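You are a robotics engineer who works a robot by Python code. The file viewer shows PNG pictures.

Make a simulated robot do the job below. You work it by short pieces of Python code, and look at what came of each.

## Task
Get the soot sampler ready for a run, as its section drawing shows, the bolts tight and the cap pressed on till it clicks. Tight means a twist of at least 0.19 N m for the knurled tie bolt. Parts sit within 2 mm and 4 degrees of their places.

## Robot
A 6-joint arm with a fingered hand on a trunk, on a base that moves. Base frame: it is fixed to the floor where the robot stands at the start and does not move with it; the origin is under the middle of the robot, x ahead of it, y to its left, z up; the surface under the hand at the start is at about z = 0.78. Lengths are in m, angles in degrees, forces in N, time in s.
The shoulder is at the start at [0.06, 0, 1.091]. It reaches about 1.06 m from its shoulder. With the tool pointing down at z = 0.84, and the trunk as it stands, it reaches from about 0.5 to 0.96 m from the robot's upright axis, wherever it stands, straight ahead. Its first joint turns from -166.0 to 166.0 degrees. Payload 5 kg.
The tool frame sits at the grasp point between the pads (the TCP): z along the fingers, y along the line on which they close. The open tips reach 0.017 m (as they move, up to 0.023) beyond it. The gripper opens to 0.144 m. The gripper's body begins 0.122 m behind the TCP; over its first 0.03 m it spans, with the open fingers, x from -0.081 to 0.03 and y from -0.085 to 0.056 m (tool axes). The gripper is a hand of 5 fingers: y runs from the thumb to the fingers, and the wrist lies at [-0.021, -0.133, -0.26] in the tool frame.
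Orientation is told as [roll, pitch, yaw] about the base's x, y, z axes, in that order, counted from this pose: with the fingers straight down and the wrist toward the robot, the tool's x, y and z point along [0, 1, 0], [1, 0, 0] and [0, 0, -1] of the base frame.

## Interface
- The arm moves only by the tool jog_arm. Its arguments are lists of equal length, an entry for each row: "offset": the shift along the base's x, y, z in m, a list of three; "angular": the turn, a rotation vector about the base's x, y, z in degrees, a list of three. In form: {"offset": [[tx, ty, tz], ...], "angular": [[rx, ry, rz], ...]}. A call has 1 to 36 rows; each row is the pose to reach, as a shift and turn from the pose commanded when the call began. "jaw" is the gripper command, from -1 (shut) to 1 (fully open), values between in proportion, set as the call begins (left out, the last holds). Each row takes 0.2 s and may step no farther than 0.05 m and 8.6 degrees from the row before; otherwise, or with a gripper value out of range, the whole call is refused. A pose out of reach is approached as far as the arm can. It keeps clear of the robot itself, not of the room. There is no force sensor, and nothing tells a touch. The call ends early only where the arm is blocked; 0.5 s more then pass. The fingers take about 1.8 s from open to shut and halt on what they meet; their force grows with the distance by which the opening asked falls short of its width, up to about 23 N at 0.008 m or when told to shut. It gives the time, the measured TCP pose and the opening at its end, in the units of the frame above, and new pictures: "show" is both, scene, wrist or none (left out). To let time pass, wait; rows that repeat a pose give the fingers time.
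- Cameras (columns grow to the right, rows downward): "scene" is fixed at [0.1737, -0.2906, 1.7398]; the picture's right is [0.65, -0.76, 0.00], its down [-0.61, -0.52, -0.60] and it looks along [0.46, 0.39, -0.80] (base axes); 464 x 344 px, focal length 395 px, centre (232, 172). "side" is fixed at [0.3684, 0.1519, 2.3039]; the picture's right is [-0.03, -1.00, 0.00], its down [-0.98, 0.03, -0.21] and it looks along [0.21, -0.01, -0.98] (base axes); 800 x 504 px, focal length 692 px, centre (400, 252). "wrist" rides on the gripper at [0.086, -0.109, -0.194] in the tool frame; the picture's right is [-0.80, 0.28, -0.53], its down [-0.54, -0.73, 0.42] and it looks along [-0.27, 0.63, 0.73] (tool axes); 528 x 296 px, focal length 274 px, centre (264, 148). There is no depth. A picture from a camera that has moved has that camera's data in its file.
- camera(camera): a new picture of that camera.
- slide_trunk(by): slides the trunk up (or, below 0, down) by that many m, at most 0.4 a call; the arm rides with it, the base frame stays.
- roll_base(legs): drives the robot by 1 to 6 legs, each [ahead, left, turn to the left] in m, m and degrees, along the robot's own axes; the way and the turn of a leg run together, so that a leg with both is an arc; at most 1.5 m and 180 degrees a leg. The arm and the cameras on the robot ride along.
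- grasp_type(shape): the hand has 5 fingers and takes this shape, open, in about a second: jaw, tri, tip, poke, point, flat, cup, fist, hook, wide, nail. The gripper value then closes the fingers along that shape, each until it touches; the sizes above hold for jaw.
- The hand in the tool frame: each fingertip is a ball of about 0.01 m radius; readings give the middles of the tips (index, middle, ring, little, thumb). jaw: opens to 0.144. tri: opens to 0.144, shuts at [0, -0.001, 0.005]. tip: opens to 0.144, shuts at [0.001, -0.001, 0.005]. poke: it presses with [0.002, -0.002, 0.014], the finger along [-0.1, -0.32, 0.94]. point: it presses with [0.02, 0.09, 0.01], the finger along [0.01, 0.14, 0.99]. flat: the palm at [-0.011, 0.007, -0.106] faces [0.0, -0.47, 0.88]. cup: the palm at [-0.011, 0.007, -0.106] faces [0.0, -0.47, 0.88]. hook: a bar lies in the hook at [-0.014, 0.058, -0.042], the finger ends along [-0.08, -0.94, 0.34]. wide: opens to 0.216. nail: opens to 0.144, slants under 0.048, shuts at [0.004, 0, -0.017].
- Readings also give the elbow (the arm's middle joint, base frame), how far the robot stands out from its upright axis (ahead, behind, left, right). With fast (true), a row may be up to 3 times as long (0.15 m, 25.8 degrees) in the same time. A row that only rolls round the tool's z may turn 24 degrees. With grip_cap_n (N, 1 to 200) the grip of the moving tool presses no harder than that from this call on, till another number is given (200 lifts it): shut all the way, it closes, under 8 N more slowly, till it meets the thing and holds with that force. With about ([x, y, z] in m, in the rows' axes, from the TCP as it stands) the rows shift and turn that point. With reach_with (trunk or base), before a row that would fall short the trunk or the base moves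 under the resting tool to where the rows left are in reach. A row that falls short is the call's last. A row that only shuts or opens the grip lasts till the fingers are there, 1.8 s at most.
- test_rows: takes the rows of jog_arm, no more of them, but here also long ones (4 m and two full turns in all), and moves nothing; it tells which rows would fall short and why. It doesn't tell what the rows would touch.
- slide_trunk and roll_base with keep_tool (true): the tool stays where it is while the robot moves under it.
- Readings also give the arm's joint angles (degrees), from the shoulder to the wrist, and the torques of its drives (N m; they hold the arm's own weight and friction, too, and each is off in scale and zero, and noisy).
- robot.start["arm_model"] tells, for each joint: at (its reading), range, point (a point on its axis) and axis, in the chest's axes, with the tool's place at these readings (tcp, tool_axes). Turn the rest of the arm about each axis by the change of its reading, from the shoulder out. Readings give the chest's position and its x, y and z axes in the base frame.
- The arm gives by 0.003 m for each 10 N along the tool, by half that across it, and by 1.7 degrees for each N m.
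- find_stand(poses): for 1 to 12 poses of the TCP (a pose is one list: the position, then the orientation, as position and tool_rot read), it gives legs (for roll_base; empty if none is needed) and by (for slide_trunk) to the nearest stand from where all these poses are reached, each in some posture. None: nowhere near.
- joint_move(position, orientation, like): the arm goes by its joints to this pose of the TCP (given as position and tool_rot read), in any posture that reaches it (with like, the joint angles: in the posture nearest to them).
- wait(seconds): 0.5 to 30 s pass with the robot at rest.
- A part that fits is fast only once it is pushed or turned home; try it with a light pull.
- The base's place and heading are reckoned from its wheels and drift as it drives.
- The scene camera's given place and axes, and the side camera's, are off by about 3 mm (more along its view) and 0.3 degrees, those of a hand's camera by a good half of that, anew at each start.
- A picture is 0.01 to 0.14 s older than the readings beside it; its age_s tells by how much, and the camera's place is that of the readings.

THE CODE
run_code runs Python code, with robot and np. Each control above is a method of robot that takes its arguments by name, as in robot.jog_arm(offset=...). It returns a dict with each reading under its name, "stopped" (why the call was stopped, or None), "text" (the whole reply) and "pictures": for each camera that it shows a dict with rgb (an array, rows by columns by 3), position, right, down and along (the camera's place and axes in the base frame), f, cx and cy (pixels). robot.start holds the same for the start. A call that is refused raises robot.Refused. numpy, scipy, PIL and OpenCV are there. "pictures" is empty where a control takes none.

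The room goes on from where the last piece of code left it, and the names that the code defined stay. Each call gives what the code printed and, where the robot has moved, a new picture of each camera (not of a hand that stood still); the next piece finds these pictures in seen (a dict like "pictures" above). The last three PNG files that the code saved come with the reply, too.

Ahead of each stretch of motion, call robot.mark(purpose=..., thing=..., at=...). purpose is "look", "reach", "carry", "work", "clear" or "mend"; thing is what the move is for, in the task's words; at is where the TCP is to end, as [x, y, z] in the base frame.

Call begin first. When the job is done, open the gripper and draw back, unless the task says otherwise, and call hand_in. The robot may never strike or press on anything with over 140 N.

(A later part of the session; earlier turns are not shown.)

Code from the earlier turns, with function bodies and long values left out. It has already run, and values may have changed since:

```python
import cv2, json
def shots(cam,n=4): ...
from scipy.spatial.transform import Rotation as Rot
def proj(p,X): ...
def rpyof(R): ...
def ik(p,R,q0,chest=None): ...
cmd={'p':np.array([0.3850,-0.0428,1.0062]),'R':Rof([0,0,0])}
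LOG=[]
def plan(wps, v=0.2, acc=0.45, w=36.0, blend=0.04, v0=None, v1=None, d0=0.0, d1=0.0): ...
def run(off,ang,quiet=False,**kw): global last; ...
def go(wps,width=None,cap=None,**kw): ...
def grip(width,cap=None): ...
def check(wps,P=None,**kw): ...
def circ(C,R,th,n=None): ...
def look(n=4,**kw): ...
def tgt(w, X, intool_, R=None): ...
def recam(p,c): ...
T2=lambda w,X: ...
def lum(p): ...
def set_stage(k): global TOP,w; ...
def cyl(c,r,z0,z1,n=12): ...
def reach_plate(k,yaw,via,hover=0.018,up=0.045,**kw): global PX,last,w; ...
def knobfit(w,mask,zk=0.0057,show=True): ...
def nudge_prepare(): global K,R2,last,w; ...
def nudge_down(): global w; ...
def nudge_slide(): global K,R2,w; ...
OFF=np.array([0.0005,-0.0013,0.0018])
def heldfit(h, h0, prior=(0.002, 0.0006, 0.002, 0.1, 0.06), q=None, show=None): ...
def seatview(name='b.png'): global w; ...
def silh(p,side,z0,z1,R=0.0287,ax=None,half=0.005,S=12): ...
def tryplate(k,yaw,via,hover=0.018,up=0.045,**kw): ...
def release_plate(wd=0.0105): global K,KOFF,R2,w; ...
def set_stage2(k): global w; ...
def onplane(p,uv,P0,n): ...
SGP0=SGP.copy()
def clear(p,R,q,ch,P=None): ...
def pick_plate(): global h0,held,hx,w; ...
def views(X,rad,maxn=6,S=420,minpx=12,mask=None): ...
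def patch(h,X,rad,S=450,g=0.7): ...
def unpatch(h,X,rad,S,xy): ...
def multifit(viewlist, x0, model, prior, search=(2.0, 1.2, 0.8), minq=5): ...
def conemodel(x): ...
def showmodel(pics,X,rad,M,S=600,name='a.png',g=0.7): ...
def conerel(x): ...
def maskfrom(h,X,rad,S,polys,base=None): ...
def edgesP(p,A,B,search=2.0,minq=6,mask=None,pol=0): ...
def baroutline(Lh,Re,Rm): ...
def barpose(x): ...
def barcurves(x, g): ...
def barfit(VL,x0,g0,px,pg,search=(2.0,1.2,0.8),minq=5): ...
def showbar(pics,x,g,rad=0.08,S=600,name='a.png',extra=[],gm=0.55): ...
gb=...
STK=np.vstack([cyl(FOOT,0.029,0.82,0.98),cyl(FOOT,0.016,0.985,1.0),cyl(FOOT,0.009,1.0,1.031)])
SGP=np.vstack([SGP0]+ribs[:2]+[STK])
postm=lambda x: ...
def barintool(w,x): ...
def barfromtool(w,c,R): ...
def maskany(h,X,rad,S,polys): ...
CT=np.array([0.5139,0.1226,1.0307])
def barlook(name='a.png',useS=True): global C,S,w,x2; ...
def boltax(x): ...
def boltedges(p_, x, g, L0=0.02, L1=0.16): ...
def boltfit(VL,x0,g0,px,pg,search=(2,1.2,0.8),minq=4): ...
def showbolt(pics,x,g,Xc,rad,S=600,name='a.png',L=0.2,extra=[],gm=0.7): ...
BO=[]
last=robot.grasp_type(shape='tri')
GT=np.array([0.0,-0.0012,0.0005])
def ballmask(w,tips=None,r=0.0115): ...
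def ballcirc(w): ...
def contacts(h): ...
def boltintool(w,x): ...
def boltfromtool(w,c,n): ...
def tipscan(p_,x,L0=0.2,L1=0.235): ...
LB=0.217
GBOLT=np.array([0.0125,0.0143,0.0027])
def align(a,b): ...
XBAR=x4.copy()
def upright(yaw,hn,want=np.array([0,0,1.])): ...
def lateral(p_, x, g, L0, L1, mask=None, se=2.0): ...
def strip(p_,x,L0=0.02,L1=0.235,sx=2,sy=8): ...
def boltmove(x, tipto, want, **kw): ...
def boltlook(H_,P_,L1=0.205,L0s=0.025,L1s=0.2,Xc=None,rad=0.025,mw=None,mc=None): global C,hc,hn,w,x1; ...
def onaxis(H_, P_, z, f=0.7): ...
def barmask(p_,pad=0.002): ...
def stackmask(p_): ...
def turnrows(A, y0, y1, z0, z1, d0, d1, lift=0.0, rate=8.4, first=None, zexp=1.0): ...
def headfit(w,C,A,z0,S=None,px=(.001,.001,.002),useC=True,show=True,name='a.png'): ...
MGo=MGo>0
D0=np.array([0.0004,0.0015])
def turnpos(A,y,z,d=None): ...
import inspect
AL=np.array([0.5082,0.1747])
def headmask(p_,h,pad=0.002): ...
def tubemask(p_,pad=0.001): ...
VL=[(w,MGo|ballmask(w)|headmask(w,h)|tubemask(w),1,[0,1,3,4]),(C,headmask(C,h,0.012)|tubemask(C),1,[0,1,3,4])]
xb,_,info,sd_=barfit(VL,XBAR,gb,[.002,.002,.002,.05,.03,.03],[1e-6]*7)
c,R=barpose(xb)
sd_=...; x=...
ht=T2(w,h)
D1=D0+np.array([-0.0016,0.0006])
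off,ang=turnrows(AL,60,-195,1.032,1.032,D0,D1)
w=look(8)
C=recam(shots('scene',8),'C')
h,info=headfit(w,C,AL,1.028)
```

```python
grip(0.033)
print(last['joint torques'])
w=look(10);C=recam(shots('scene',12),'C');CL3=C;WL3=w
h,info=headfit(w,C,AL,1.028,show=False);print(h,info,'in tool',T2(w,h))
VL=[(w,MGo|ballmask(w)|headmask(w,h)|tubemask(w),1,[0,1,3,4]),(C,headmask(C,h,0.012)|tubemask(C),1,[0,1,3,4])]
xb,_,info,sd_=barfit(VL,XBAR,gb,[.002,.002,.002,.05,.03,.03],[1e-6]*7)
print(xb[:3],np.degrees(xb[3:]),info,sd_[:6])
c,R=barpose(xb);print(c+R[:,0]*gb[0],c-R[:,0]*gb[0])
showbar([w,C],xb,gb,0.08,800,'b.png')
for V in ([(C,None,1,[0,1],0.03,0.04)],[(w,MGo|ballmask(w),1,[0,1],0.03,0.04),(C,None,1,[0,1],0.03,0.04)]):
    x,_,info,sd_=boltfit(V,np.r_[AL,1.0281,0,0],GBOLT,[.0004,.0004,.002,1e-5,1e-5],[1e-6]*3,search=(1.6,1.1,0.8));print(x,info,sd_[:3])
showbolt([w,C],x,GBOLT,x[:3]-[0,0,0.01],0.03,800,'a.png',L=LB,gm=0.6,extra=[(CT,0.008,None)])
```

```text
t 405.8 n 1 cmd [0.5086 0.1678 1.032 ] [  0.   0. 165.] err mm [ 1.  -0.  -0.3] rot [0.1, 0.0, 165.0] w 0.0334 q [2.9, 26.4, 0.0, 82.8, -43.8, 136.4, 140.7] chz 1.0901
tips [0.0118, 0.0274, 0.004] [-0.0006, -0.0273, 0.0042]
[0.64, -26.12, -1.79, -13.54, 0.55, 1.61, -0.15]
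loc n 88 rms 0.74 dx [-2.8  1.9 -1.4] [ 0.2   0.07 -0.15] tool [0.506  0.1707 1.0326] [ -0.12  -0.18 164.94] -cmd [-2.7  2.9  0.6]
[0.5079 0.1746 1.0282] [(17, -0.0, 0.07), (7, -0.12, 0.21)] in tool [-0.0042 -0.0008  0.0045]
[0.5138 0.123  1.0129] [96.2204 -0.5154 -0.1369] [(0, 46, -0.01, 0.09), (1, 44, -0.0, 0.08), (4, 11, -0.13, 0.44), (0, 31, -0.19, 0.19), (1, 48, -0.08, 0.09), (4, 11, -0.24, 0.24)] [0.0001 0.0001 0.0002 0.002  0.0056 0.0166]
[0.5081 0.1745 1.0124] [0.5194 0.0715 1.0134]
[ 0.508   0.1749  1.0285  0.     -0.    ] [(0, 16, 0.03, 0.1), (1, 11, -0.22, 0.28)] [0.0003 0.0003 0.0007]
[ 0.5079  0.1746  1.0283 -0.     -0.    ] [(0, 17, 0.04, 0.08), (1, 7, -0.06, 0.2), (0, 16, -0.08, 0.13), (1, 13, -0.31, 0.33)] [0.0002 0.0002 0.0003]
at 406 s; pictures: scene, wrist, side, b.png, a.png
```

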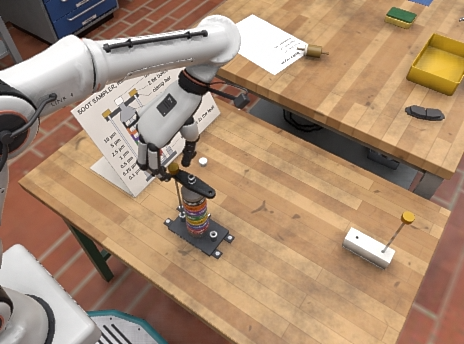

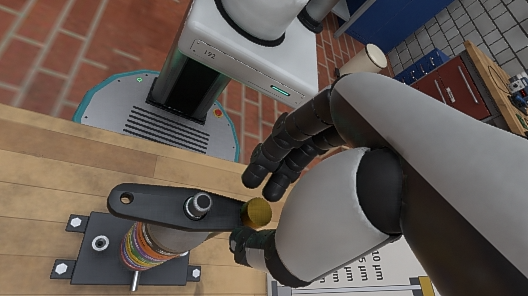

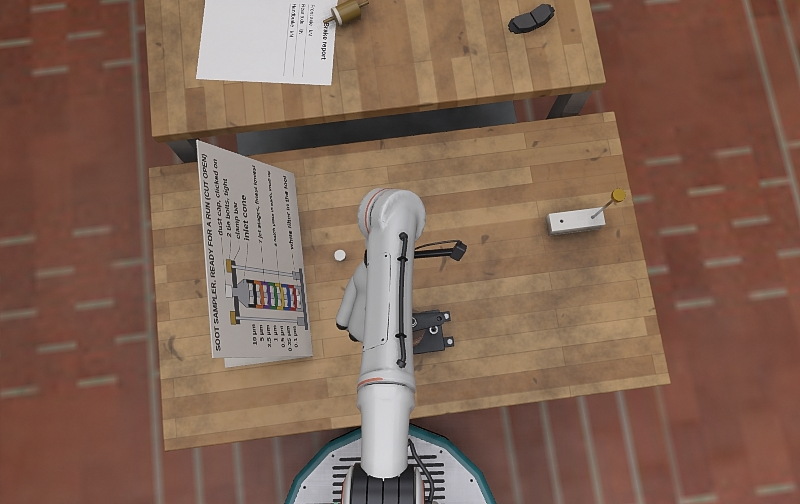

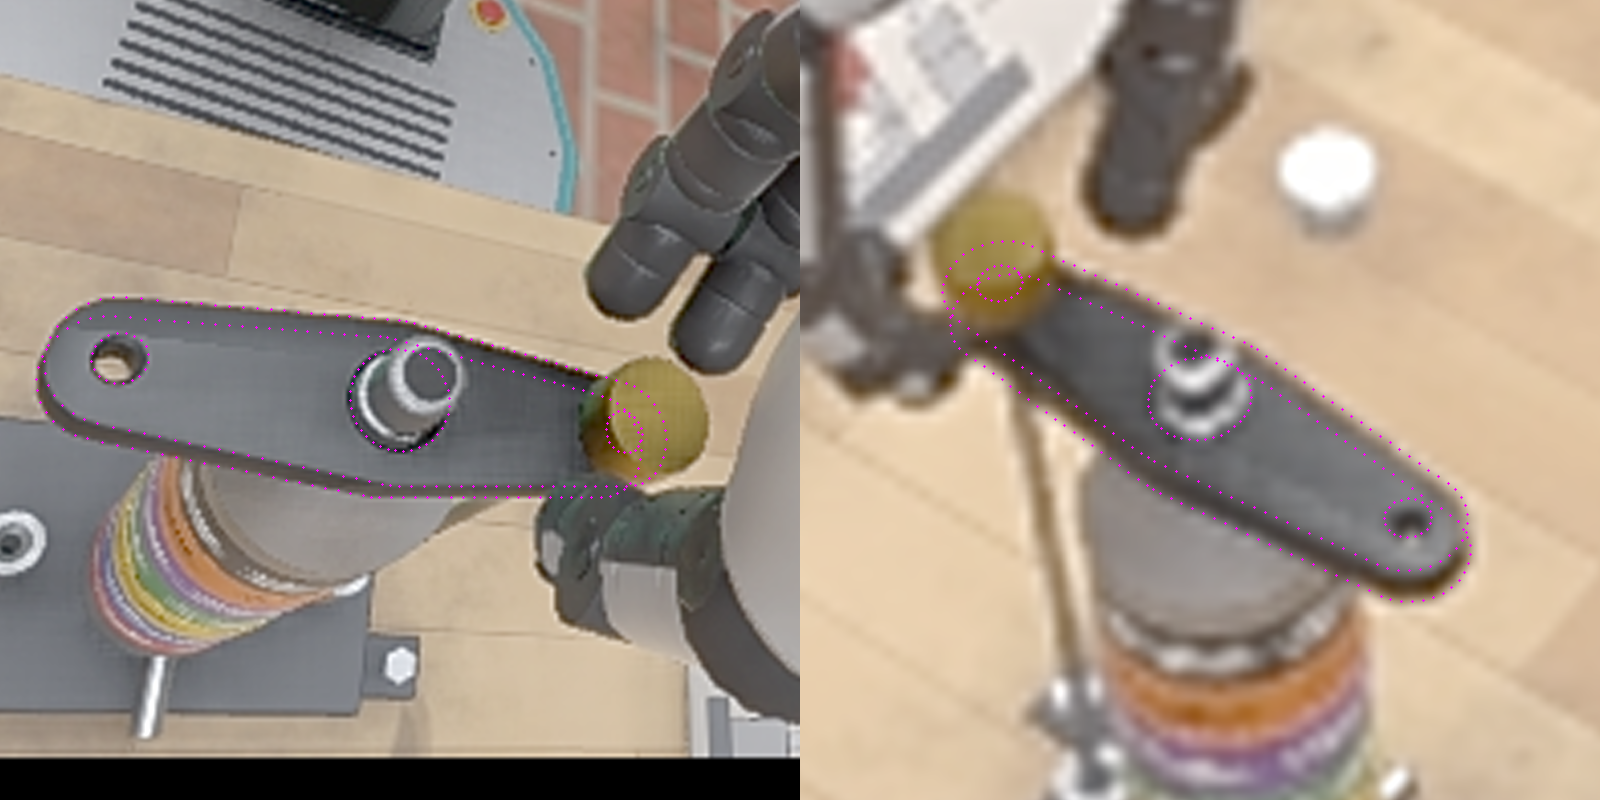

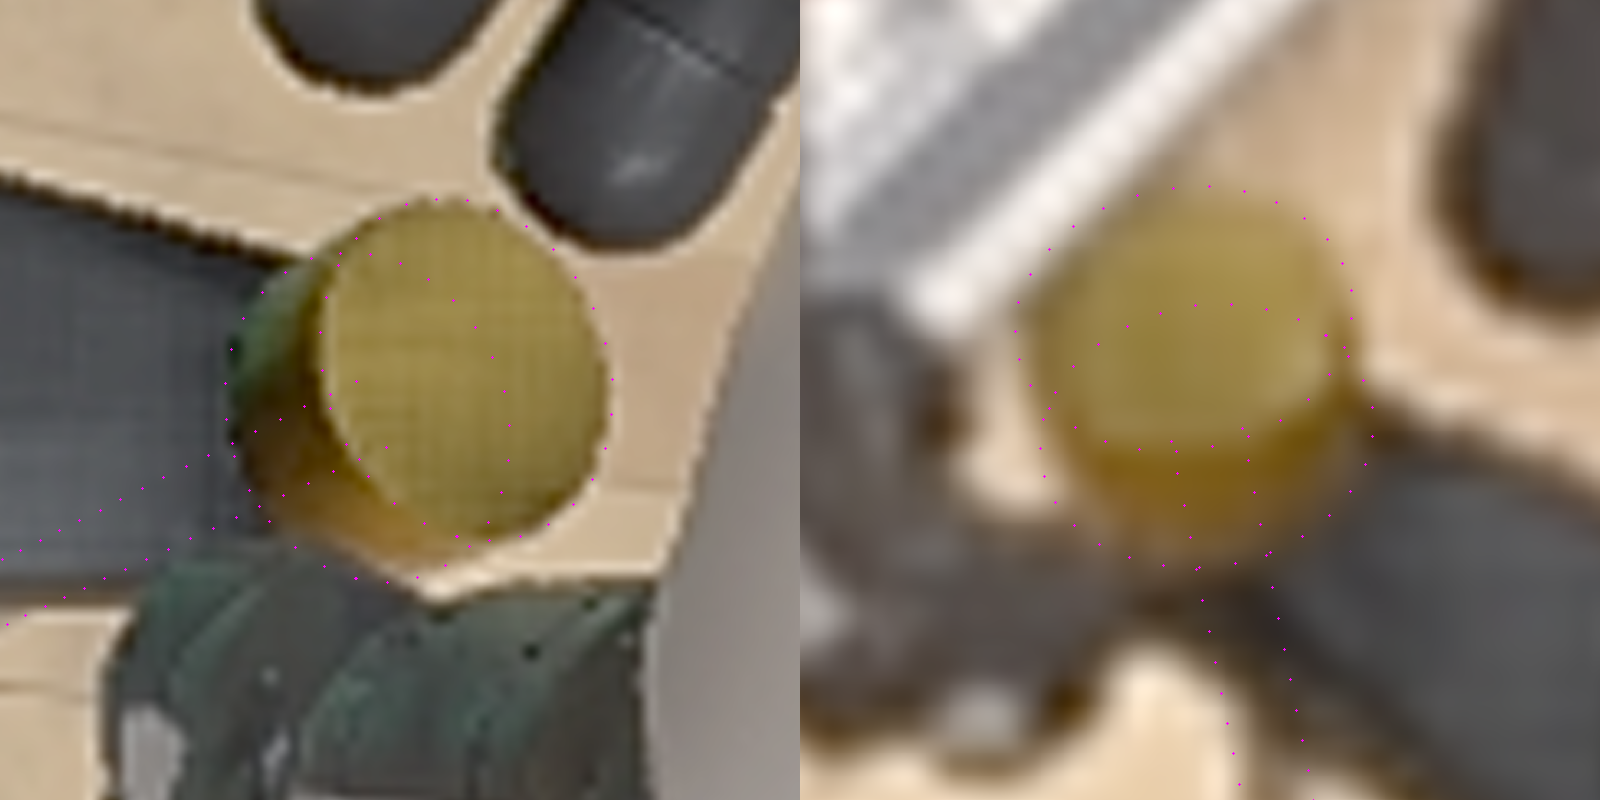

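```python
HT=np.array([-0.0025,0.0005,0]);AL=np.array([0.5081,0.1747])
robot.mark(purpose="work",thing="left tie bolt",at=turnpos(AL,-195,1.032,D1).round(4).tolist())
off,ang=turnrows(AL,-195,60,1.032,1.032,D1,D0,lift=0.012)
run(off,ang);YAW=60
w=look(8);C=recam(shots('scene',4),'C')
h,info=headfit(w,C,AL,1.0283);print(h,info,'in tool',T2(w,h))
ht=T2(w,h)
assert abs(ht[0]+0.0015)<0.002 and abs(ht[1]+0.0005)<0.002
grip(0.0,20);print(last['joint torques'],last['fingertips'])
off,ang=turnrows(AL,60,-195,1.032,1.032,D0,D1)
run(off,ang);YAW=-195
print(last['joint torques'],last['fingertips'])
w=look(8);C=recam(shots('scene',8),'C')
h,info=headfit(w,C,AL,1.0276);print(h,info,'in tool',T2(w,h))
```

```text
t 412.7 n 32 cmd [0.5053 0.174  1.032 ] [ 0.  0. 60.] err mm [ 0.3 -1.9 -0.4] rot [-0.1, 0.1, 59.9] w 0.0331 q [18.5, 0.8, 0.0, 116.2, 21.7, 72.7, -118.8] chz 1.0901
loc n 150 rms 0.88 dx [0.4 1.3 0.6] [ 0.16 -0.25 -0.12] tool [0.5066 0.1756 1.0333] [-0.33 -0.05 59.87] -cmd [1.4 1.6 1.3]
[0.5077 0.1747 1.029 ] [(17, -0.04, 0.15), (9, 0.12, 0.26)] in tool [-0.0013 -0.0003  0.0044]
t 414.0 n 1 cmd [0.5053 0.174  1.032 ] [ 0.  0. 60.] err mm [-0.8  0.5 -0.7] rot [-0.1, 0.1, 59.9] w 0.0186 q [18.4, 0.8, 0.0, 116.2, 21.6, 72.7, -118.6] chz 1.09
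tips [0.0126, 0.0153, 0.0055] [-0.0001, -0.019, 0.0041]
[0.93, -17.18, -1.74, -15.82, 2.23, 0.98, -0.18] [[0.0126, 0.0153, 0.0055], [-0.0124, 0.0204, 0.0064], [-0.0352, -0.0098, -0.0789], [-0.0524, -0.0122, -0.0898], [-0.0001, -0.019, 0.0041]]
t 420.9 n 32 cmd [0.5091 0.1701 1.032 ] [  0.   0. 165.] err mm [-0.  -1.2  4. ] rot [0.5, 0.0, 164.7] w 0.0164 q [2.5, 26.3, 0.0, 82.4, -44.2, 137.0, 141.0] chz 1.09
[1.31, -22.64, -1.73, -10.94, 0.24, 1.22, -0.11] [[0.0125, 0.0144, 0.0055], [-0.012, 0.0187, 0.005], [-0.0353, -0.0097, -0.0836], [-0.0517, -0.0097, -0.0931], [-0.0013, -0.0173, 0.0031]]
loc n 89 rms 0.78 dx [-3.   2.3 -1.3] [ 0.13  0.15 -0.06] tool [0.5067 0.1725 1.0361] [  0.32  -0.08 164.62] -cmd [-2.4  2.4  4.1]
[0.5076 0.1748 1.0262] [(7, 0.18, 0.41), (7, -0.11, 0.11)] in tool [-0.0025 -0.0002  0.0099]
at 421 s; pictures: scene, wrist, side, a.png
```

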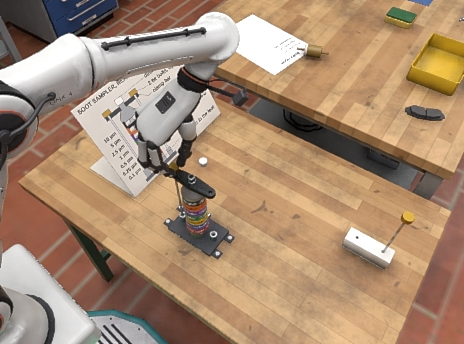

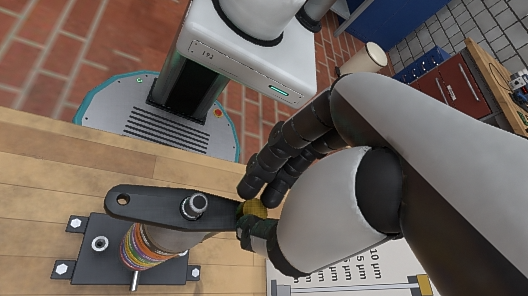

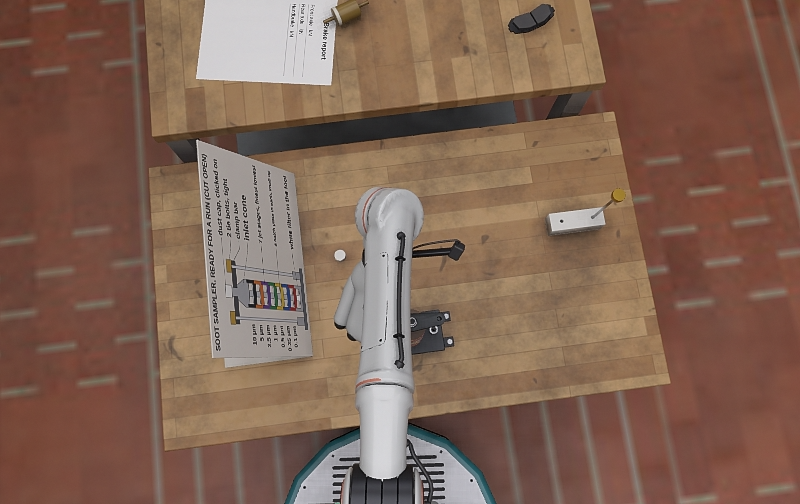

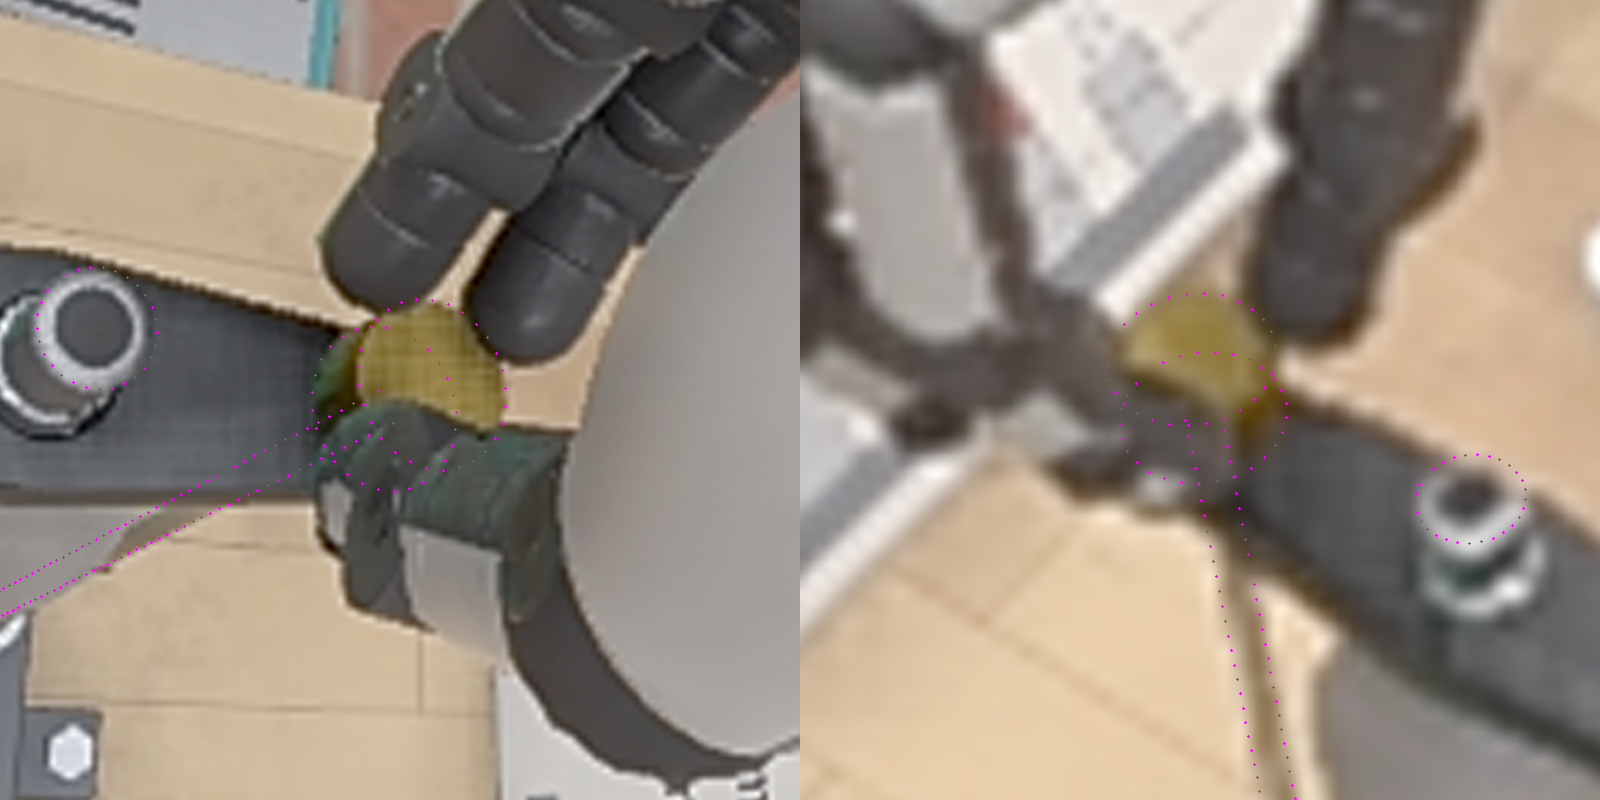

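```python
grip(0.033)
print(last['joint torques'])
def measure(A,z0):
    global w,C,h,xb
    w=look(10);C=recam(shots('scene',12),'C')
    h,info=headfit(w,C,A,z0,show=False);print(h,info,'in tool',T2(w,h))
    hm=lambda p_,pad:np.any([headmask(p_,k,pad) for k in [h]+OTHER],0)
    VL=[(w,MGo|ballmask(w)|hm(w,0.002)|tubemask(w),1,[0,1,3,4]),(C,headmask(C,h,0.012)|hm(C,0.002)|tubemask(C),1,[0,1,3,4])]
    xb,_,info,sd_=barfit(VL,XBAR,gb,[.002,.002,.002,.05,.03,.03],[1e-6]*7)
    print(xb[:3],np.degrees(xb[3:]),info,sd_[:6])
    c,R=barpose(xb);print(c+R[:,0]*gb[0],c-R[:,0]*gb[0])
    showbar([w,C],xb,gb,0.08,800,'b.png')
    for V in ([(C,None,1,[0,1],0.03,0.04)],[(w,MGo|ballmask(w),1,[0,1],0.03,0.04),(C,None,1,[0,1],0.03,0.04)]):
        x,_,info,sd_=boltfit(V,np.r_[A[:2],z0,0,0],GBOLT,[.0004,.0004,.002,1e-5,1e-5],[1e-6]*3,search=(1.6,1.1,0.8));print(x,info,sd_[:3])
    showbolt([w,C],x,GBOLT,x[:3]-[0,0,0.01],0.03,800,'a.png',L=LB,gm=0.6,extra=[(CT,0.008,None)])
OTHER=[]
measure(AL,1.0276);CL4=C;WL4=w
```

```text
t 422.3 n 1 cmd [0.5091 0.1701 1.032 ] [  0.   0. 165.] err mm [-1.2 -0.3  0.5] rot [0.1, -0.1, 164.8] w 0.0355 q [2.7, 26.4, 0.0, 82.7, -43.7, 136.6, 140.8] chz 1.09
tips [0.012, 0.0252, 0.0061] [-0.0002, -0.0288, 0.0032]
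[0.37, -25.87, -1.82, -13.75, 0.63, 1.59, -0.19]
loc n 90 rms 0.7 dx [-2.1  1.4  0.4] [ 0.17  0.06 -0.07] tool [0.5059 0.1731 1.0332] [ -0.11  -0.27 164.81] -cmd [-3.3  3.   1.2]
[0.5078 0.1747 1.0274] [(18, 0.04, 0.08), (6, -0.02, 0.12)] in tool [-0.002  -0.0015  0.0058]
[0.514  0.1229 1.0129] [96.2155 -0.5357  1.6622] [(0, 44, -0.0, 0.11), (1, 45, -0.0, 0.08), (4, 12, -0.14, 0.24), (0, 31, -0.29, 0.29), (1, 48, -0.12, 0.12), (4, 11, -0.16, 0.16)] [0.0001 0.0001 0.0002 0.0019 0.0056 0.0141]
[0.5084 0.1744 1.0126] [0.5196 0.0714 1.0132]
[ 0.5079  0.1749  1.0285  0.     -0.    ] [(0, 16, -0.03, 0.13), (1, 10, -0.05, 0.38)] [0.0003 0.0004 0.0007]
[ 0.508   0.1745  1.0278 -0.      0.    ] [(0, 18, 0.1, 0.16), (1, 6, -0.03, 0.13), (0, 14, -0.19, 0.19), (1, 9, -0.05, 0.2)] [0.0002 0.0002 0.0003]
at 422 s; pictures: scene, wrist, side, b.png, a.png
```

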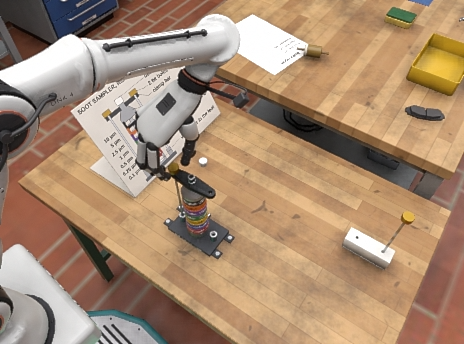

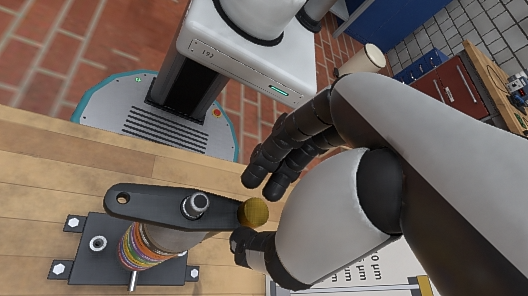

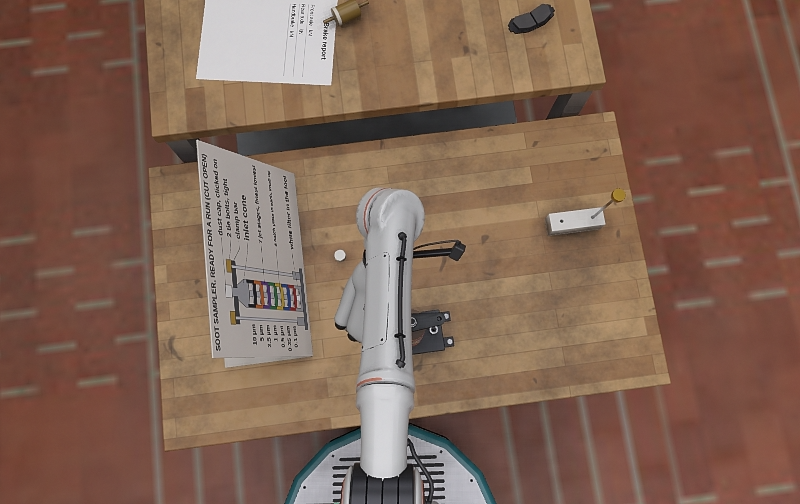

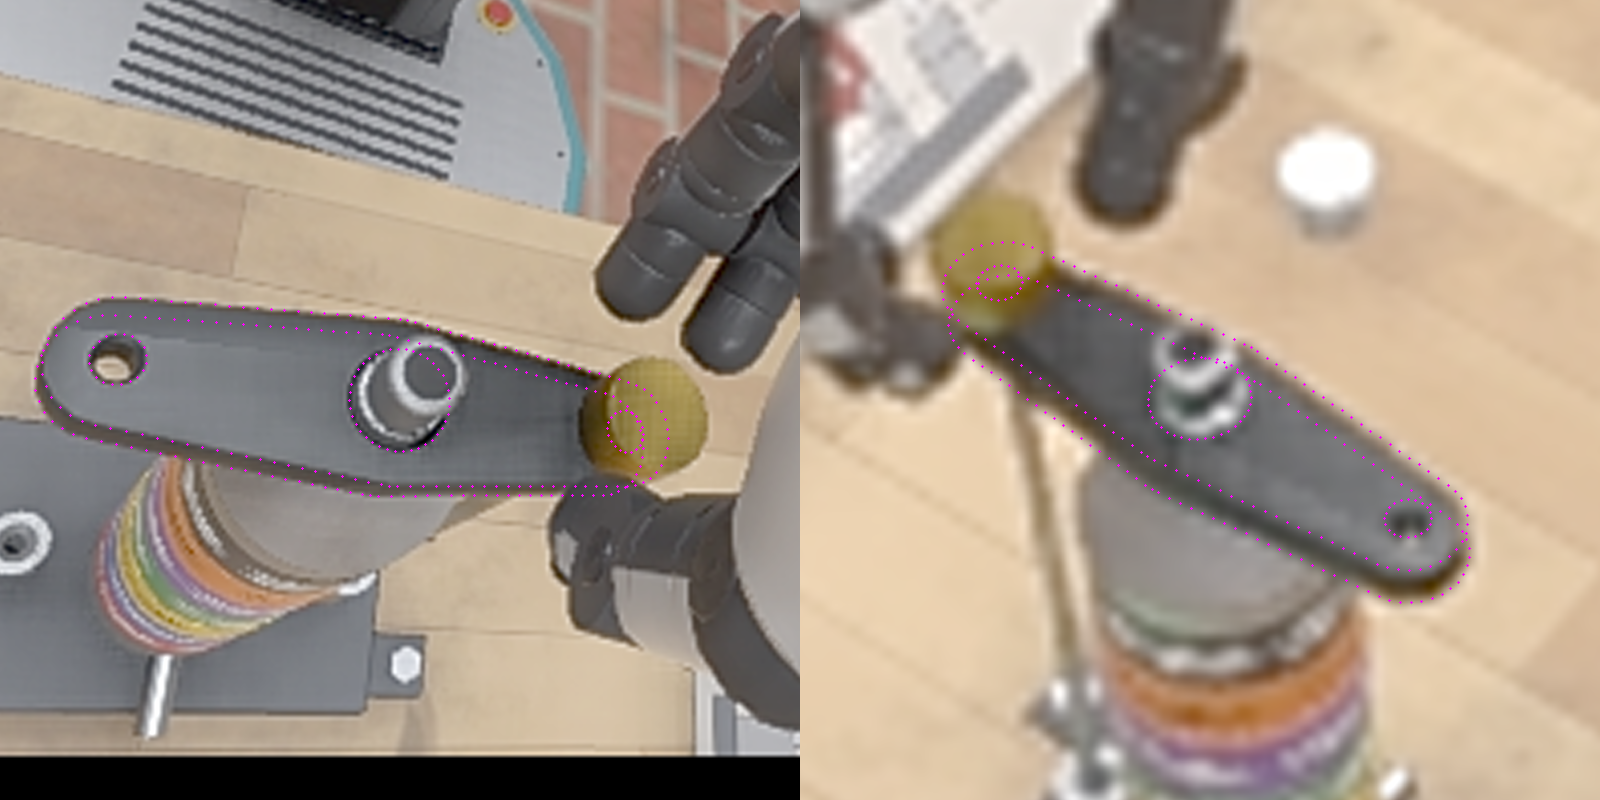

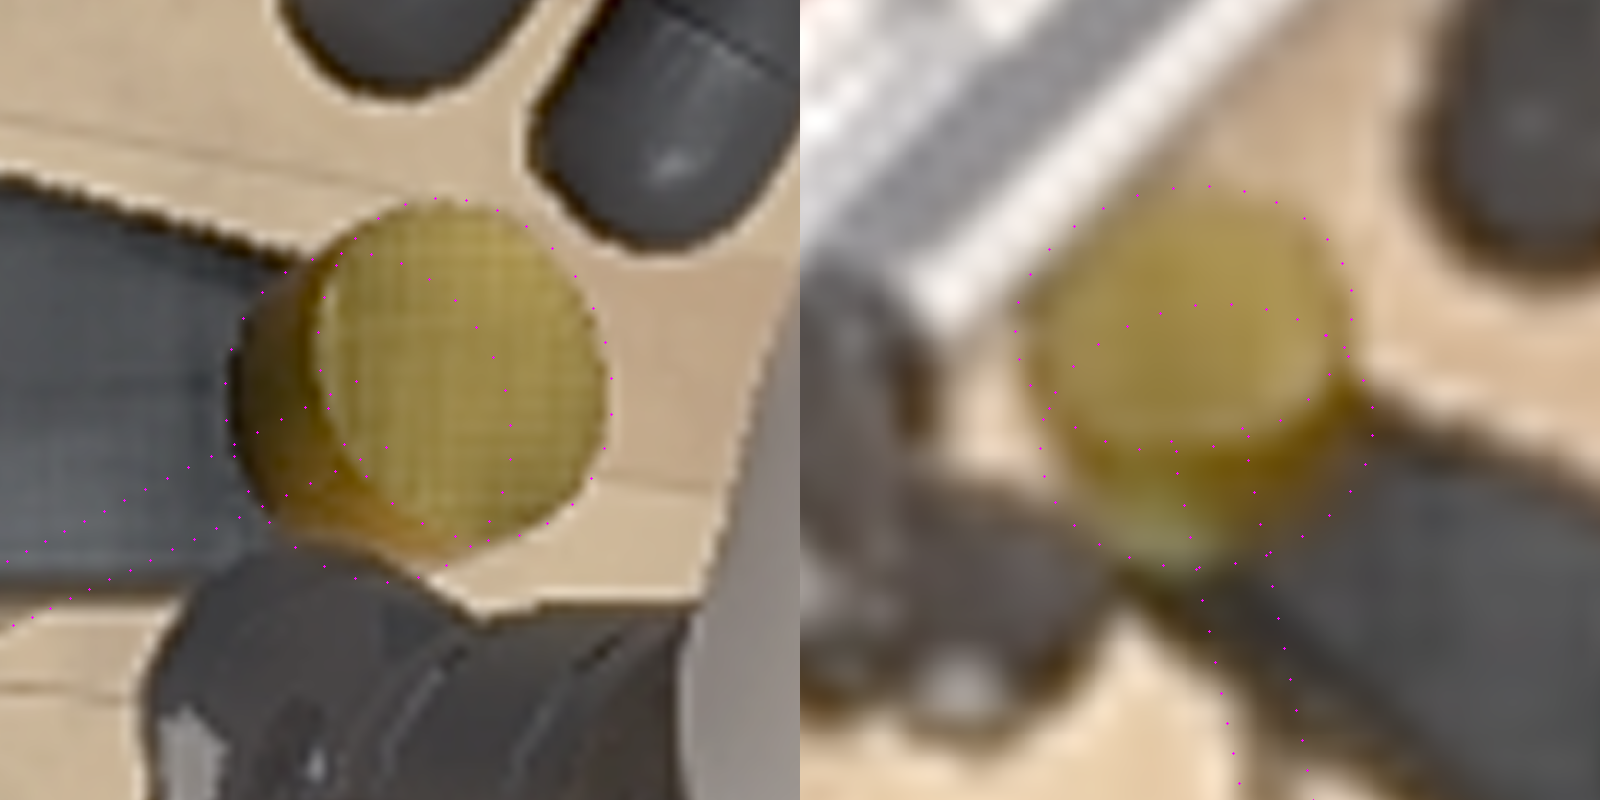

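```python
for p,R,r in LOG[-38:-8]:
    print(r['clock'],p.round(4),np.round(rpyof(R),1),r['grip_width'],np.round((np.array(r['position'])-p)*1e3,1))
print(BO,GT,OFF)
XBAR=np.r_[0.5138,0.1229,1.0129,np.radians(96.2),0,0];HL=np.array([0.5082,0.1744,1.0126]);HR=np.array([0.5194,0.0714,1.0132])
```

```text
318.8 [ 0.7765 -0.0468  0.8154] [ 0.   0.  -1.9] 0.0272 [-0.4  0.6 -0.4]
323.2 [0.5173 0.1215 1.0333] [0.  0.  5.4] 0.0271 [-1.2  0.6  0.1]
324.9 [0.5162 0.1202 1.0153] [-1.6  0.4  5.7] 0.0271 [ 0.7 -0.6 -1.4]
327.1 [0.5155 0.1207 0.9929] [-1.6  0.4  5.7] 0.0274 [ 2.  -0.2  0.7]
328.6 [0.5155 0.1207 0.9929] [-1.6  0.4  5.7] 0.0416 [-0.2 -0.1 -0.8]
330.1 [0.5155 0.1207 1.0449] [-1.6  0.4  5.7] 0.0408 [ 0.3 -0.3  0.5]
335.3 [ 0.7479 -0.2192  1.0337] [  0.   0. -25.] 0.0468 [-0.2 -0.8  0.8]
336.6 [ 0.749  -0.2192  1.0053] [  0.   0. -25.] 0.0468 [-0.2  0.6 -0.5]
338.3 [ 0.749  -0.2192  1.0053] [  0.   0. -25.] 0.019 [-0.4 -0.   0.8]
339.0 [ 0.749  -0.2192  1.0053] [  0.   0. -25.] 0.0322 [-0.4 -0.   0.7]
339.9 [ 0.7466 -0.2222  1.0045] [  0.   0. -25.] 0.0323 [-0.8  1.1 -0.2]
341.0 [ 0.7466 -0.2222  1.0045] [  0.   0. -25.] 0.0184 [-0.4  1.   0.3]
342.9 [ 0.7452 -0.2231  1.0704] [  0.   0. -25.] 0.0158 [ 0.6  0.  -0.1]
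348.1 [0.5071 0.175  1.239 ] [-1.4 -0.9 16. ] 0.0157 [ 1.1  0.4 -1. ]
349.1 [0.5071 0.1752 1.2325] [-0.8 -0.2 16. ] 0.0153 [0.9 0.8 0.9]
351.0 [0.5071 0.1746 1.2177] [-0.4  0.3 16. ] 0.0153 [ 0.5 -1.3 -0.6]
353.4 [0.5066 0.1756 1.1316] [-0.5  0.4 16. ] 0.0155 [ 0.6 -0.7 -0.8]
355.7 [0.507  0.1758 1.0424] [-0.   1.1 16. ] 0.0165 [ 0.4 -1.1  0.3]
357.7 [0.507  0.1761 1.0281] [ 0.1  1.4 16. ] 0.0165 [ 0.4 -0.2 -0.4]
359.2 [0.507  0.1761 1.0281] [ 0.1  1.4 16. ] 0.0336 [ 0.  -0.3 -0.8]
361.1 [0.5067 0.1742 1.0342] [ 0.  0. 60.] 0.0329 [ 1.9 -0.1  0.5]
362.0 [0.5044 0.1744 1.0338] [ 0.  0. 60.] 0.0329 [ 1.1 -0.5  0.4]
363.3 [0.5044 0.1744 1.0338] [ 0.  0. 60.] 0.0167 [ 0.7 -0.4 -0.1]
367.1 [0.5108 0.1748 1.0323] [  0.   0. -70.] 0.0149 [2.5 1.6 1.1]
370.7 [0.5072 0.1686 1.032 ] [  0.   0. 165.] 0.0155 [1.5 0.6 1.5]
372.9 [0.5072 0.1686 1.032 ] [  0.   0. 165.] 0.0321 [-0.1  0.2  0.2]
379.7 [0.5036 0.1754 1.032 ] [ 0.  0. 60.] 0.0321 [-0.4 -1.5  0.2]
380.8 [0.5036 0.1754 1.032 ] [ 0.  0. 60.] 0.016 [-0.7 -1.4 -0.3]
387.6 [0.5092 0.168  1.0318] [  0.   0. 165.] 0.0144 [ 0.8 -1.7 -1.3]
389.1 [0.5092 0.168  1.0318] [  0.   0. 165.] 0.0346 [ 0.5 -0.1 -1. ]
[(array([ 0.7465, -0.2211,  1.0055, -0.0102, -0.0106]), array([0.0122, 0.0141, 0.0028])), (array([ 0.7535, -0.2907,  1.0059, -0.0103, -0.0119]), array([0.0124, 0.014 , 0.0028]))] [ 0.     -0.0012  0.0005] [ 0.0005 -0.0013  0.0018]
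at 422 s; pictures: none, as the robot has not moved
```

```python
p0=cmd['p'].copy()
PB2=np.array([0.7536,-0.2918,1.0049])
wps=[(p0+[0,0,0.05],-190),(np.array([0.56,0.09,1.11]),-140),(np.array([0.70,-0.20,1.095]),-50),(PB2+[0,0,0.065],-30),(PB2+[0,0,0.03],-30)]
check(wps,v=0.24,w=40.,blend=0.035,v1=0.06,d1=0.01)
off,ang=plan(wps,v=0.24,w=40.,blend=0.035,v1=0.06,d1=0.01);print(np.c_[off+p0,ang[:,2]].round(3)[::2])
wps2=wps+[(PB2,-30),(PB2+[-0.0014,-0.001,0.066],-30)]
o2,a2=plan(wps2,v=0.3,w=50.);print(len(o2));print(robot.test_rows(offset=np.round(o2,5).tolist(),angular=np.round(a2,3).tolist())['text'][:300])
```

```text
rows 25 qmin [ -1.  22.   0.  35. -80.  55. -25.] qmax [ 37.  53.   0.  82. -11. 157. 139.] maxstep [ 3.  9.  0. 13. 11.  9. 16.] clear [0.114 0.197 0.016]
every row is in reach
fingertips at the last pose, as now bent (base frame): [[0.782, -0.295, 1.029], [0.771, -0.316, 1.03], [0.729, -0.318, 1.115], [0.718, -0.332, 1.124], [0.729, -0.278, 1.031]]
[[  0.509   0.17    1.041   0.863]
 [  0.515   0.161   1.085  10.768]
 [  0.531   0.136   1.094  26.435]
 [  0.547   0.111   1.103  42.102]
 [  0.565   0.08    1.109  57.769]
 [  0.589   0.031   1.107  73.436]
 [  0.613  -0.02    1.104  89.103]
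 [  0.637  -0.07    1.102 104.769]
 [  0.662  -0.121   1.099 120.436]
 [  0.686  -0.171   1.096 136.103]
 [  0.718  -0.231   1.087 151.77 ]
 [  0.753  -0.29    1.06  164.69 ]
 [  0.754  -0.292   1.035 165.   ]]
22
every row is in reach
fingertips at the last pose, as now bent (base frame): [[0.781, -0.296, 1.065], [0.77, -0.317, 1.066], [0.727, -0.319, 1.151], [0.717, -0.333, 1.16], [0.727, -0.279, 1.067]]
at 422 s; pictures: scene, wrist, side
```

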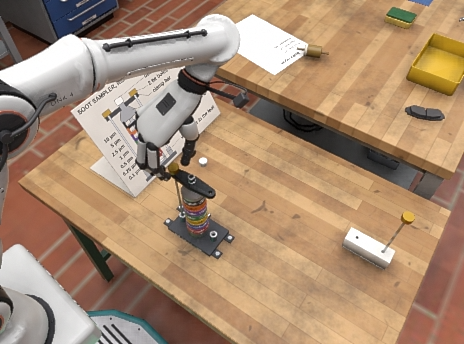

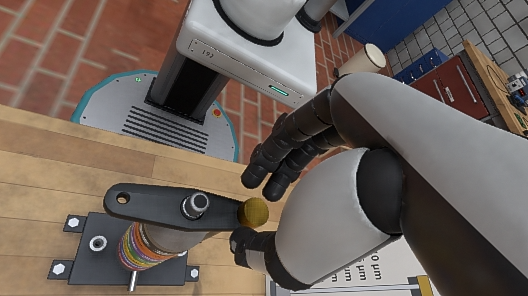

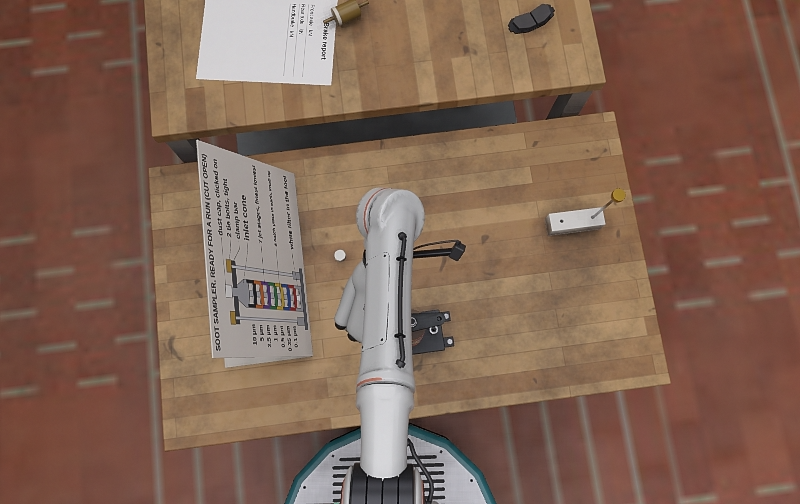

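```python
q=np.array(last['joint angles']);ch=np.array(last['chest position'])
print(clear(cmd['p'],cmd['R'],q,ch,SGP))
for o,a in list(zip(off,ang))[:14]:
    p=cmd['p']+o;R=Rot.from_rotvec(np.radians(a)).as_matrix()@cmd['R'];q,e=ik(p,R,q,ch);print(p.round(3),q.round(),clear(p,R,q,ch,SGP0),clear(p,R,q,ch,STK))
print(STK.max(0),STK.min(0))
```

```text
[0.106 0.189 0.016]
[0.509 0.17  1.041] [  2.  26.   0.  82. -46. 139. 139.] [0.289 0.354 0.202] [0.114 0.197 0.016]
[0.509 0.17  1.066] [  2.  25.   0.  79. -52. 146. 131.] [0.3   0.371 0.217] [0.139 0.221 0.028]
[0.515 0.161 1.085] [  1.  26.   0.  76. -63. 154. 118.] [0.313 0.38  0.239] [0.157 0.244 0.042]
[0.523 0.148 1.09 ] [  1.  27.   0.  74. -70. 157. 108.] [0.322 0.379 0.258] [0.16  0.255 0.046]
[0.531 0.136 1.094] [  0.  27.   0.  73. -76. 157.  99.] [0.331 0.381 0.267] [0.164 0.266 0.05 ]
[0.539 0.123 1.098] [ -0.  27.   0.  72. -79. 155.  93.] [0.34  0.384 0.272] [0.168 0.276 0.054]
[0.547 0.111 1.103] [ -1.  27.   0.  72. -80. 151.  88.] [0.35  0.389 0.279] [0.172 0.286 0.059]
[0.555 0.098 1.107] [ -1.  26.   0.  73. -80. 146.  85.] [0.361 0.395 0.288] [0.176 0.294 0.066]
[0.565 0.08  1.109] [ -0.  25.   0.  74. -79. 139.  82.] [0.375 0.396 0.302] [0.179 0.301 0.078]
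[0.576 0.056 1.108] [  1.  25.   0.  75. -77. 131.  80.] [0.374 0.391 0.29 ] [0.18  0.306 0.093]
[0.589 0.031 1.107] [  3.  24.   0.  76. -74. 122.  77.] [0.354 0.384 0.257] [0.184 0.309 0.106]
[0.601 0.005 1.106] [  5.  23.   0.  77. -72. 114.  74.] [0.333 0.378 0.224] [0.191 0.312 0.109]
[ 0.613 -0.02   1.104] [  7.  23.   0.  78. -70. 105.  70.] [0.313 0.37  0.192] [0.2   0.314 0.113]
[ 0.625 -0.045  1.103] [  9.  22.   0.  79. -67.  96.  66.] [0.293 0.362 0.163] [0.212 0.315 0.125]
[0.5424 0.152  1.028 ] [0.4844 0.094  0.82  ]
at 422 s; pictures: none, as the robot has not moved
```

```python
robot.mark(purpose="reach",thing="second tie bolt",at=PB2.round(4).tolist())
go(wps,width=0.044,v=0.24,w=40.,blend=0.035,v1=0.06,d1=0.01);YAW=-30
w=look(8);C=recam(shots('scene',8),'C');S=recam(shots('side',6),'S')
x0=BO[1][0]
VL=[(w,MGo|ballmask(w),1,[0,1,2,3],0.03,0.17),(C,None,0.5,[2,3],0.06,0.17)]
x1,_,info,sd_=boltfit(VL,x0,GBOLT,[.002,.002,.001,.01,.01],[1e-6]*3,search=(2.5,1.4,0.8));print(x1,info,sd_[:5],'in tool',T2(w,x1[:3]))
showbolt([w,C],x1,GBOLT,x1[:3]-[0,0,0.03],0.07,800,'a.png',L=LB,gm=0.7)
```

```text
t 427.8 n 25 cmd [ 0.7536 -0.2918  1.0349] [  0.   0. -30.] err mm [-1.7 -2.2 -0.4] rot [-0.2, 0.2, -30.2] w 0.0427 q [36.5, 53.0, 0.0, 39.1, -11.4, 60.0, -24.3] chz 1.0891
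loc n 157 rms 0.73 dx [-1.4  0.4 -0.9] [-0.13 -0.04 -0.02] tool [ 0.7527 -0.2941  1.0356] [ -0.3    0.09 -30.09] -cmd [-0.9 -2.3  0.7]
[ 0.7532 -0.2908  1.0057 -0.0115 -0.0129] [(0, 15, 0.04, 0.16), (1, 10, -0.08, 0.19), (2, 35, 0.04, 0.05), (3, 33, -0.08, 0.08), (2, 28, -0.07, 0.07), (3, 28, 0.04, 0.08)] [0.0002 0.0004 0.0007 0.0019 0.0039] in tool [ 0.0032 -0.0012  0.0299]
at 428 s; pictures: scene, wrist, side, a.png
```

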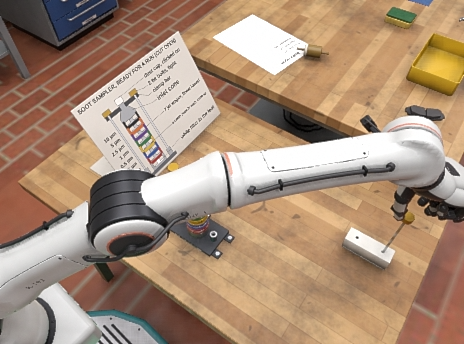

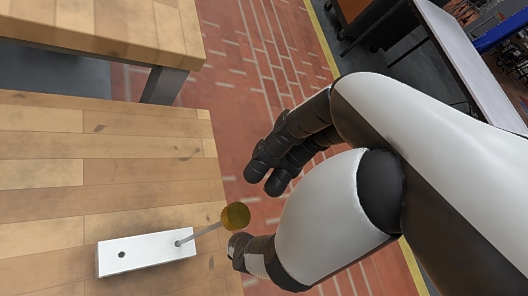

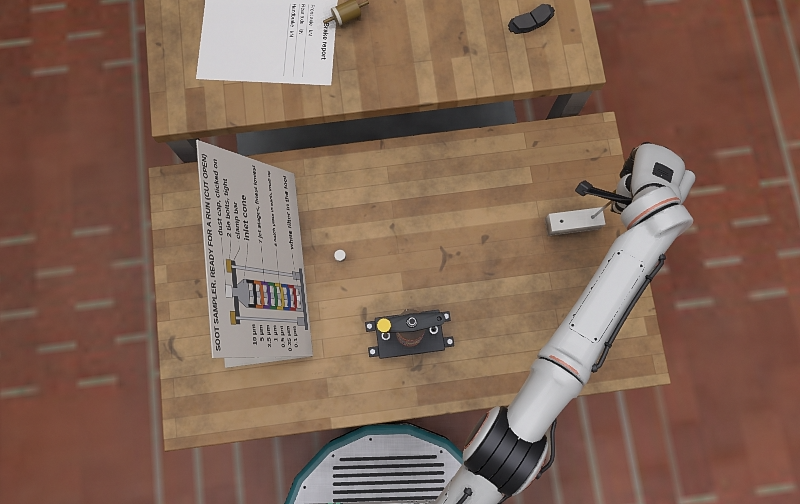

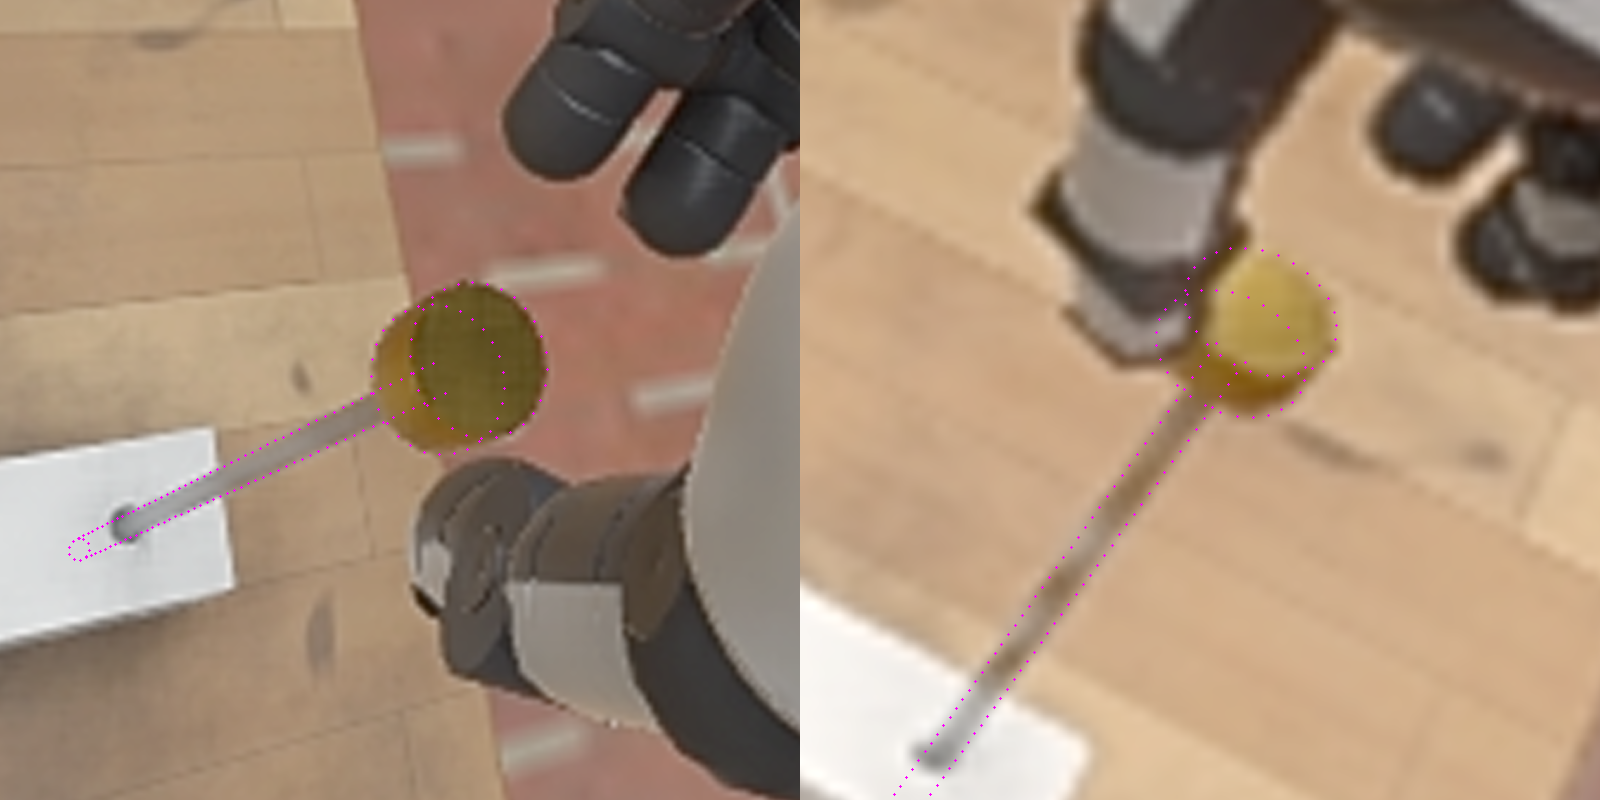

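```python
XB2=x1.copy()
e=np.array(last['position'])-cmd['p']
p=tgt(w,x1[:3],GT)+e*0.75;print(p)
go([(p,None)],v=0.06,v1=0.03)
w=look(8)
VL=[(w,MGo|ballmask(w),1,[0,1,2,3],0.03,0.17)]
x1,_,info,sd_=boltfit(VL,XB2,GBOLT,[.001,.001,.0005,.004,.004],[1e-6]*3,search=(2.5,1.4,0.8));print(x1,info,'in tool',T2(w,x1[:3]))
showbolt([w],x1,GBOLT,x1[:3]-[0,0,0.03],0.07,800,'a.png',L=LB,gm=0.7)
```

```text
[ 0.7538 -0.2908  1.0052]
t 429.7 n 4 cmd [ 0.7538 -0.2908  1.0052] [  0.   0. -30.] err mm [-0.2 -0.3 -0.7] rot [-0.1, 0.2, -30.3] w 0.0427 q [36.3, 52.3, 0.0, 44.4, -9.5, 54.4, -22.8] chz 1.0892
loc n 154 rms 0.74 dx [-1.6  0.   0.8] [-0.2  -0.12 -0.06] tool [ 0.7534 -0.2912  1.006 ] [ -0.26  -0.01 -30.16] -cmd [-0.5 -0.4  0.8]
[ 0.7531 -0.2908  1.0055 -0.0117 -0.0134] [(0, 18, 0.05, 0.07), (1, 12, -0.39, 0.39), (2, 34, 0.05, 0.05), (3, 34, -0.08, 0.08)] in tool [ 0.0002 -0.0004  0.0005]
at 430 s; pictures: scene, wrist, side, a.png
```

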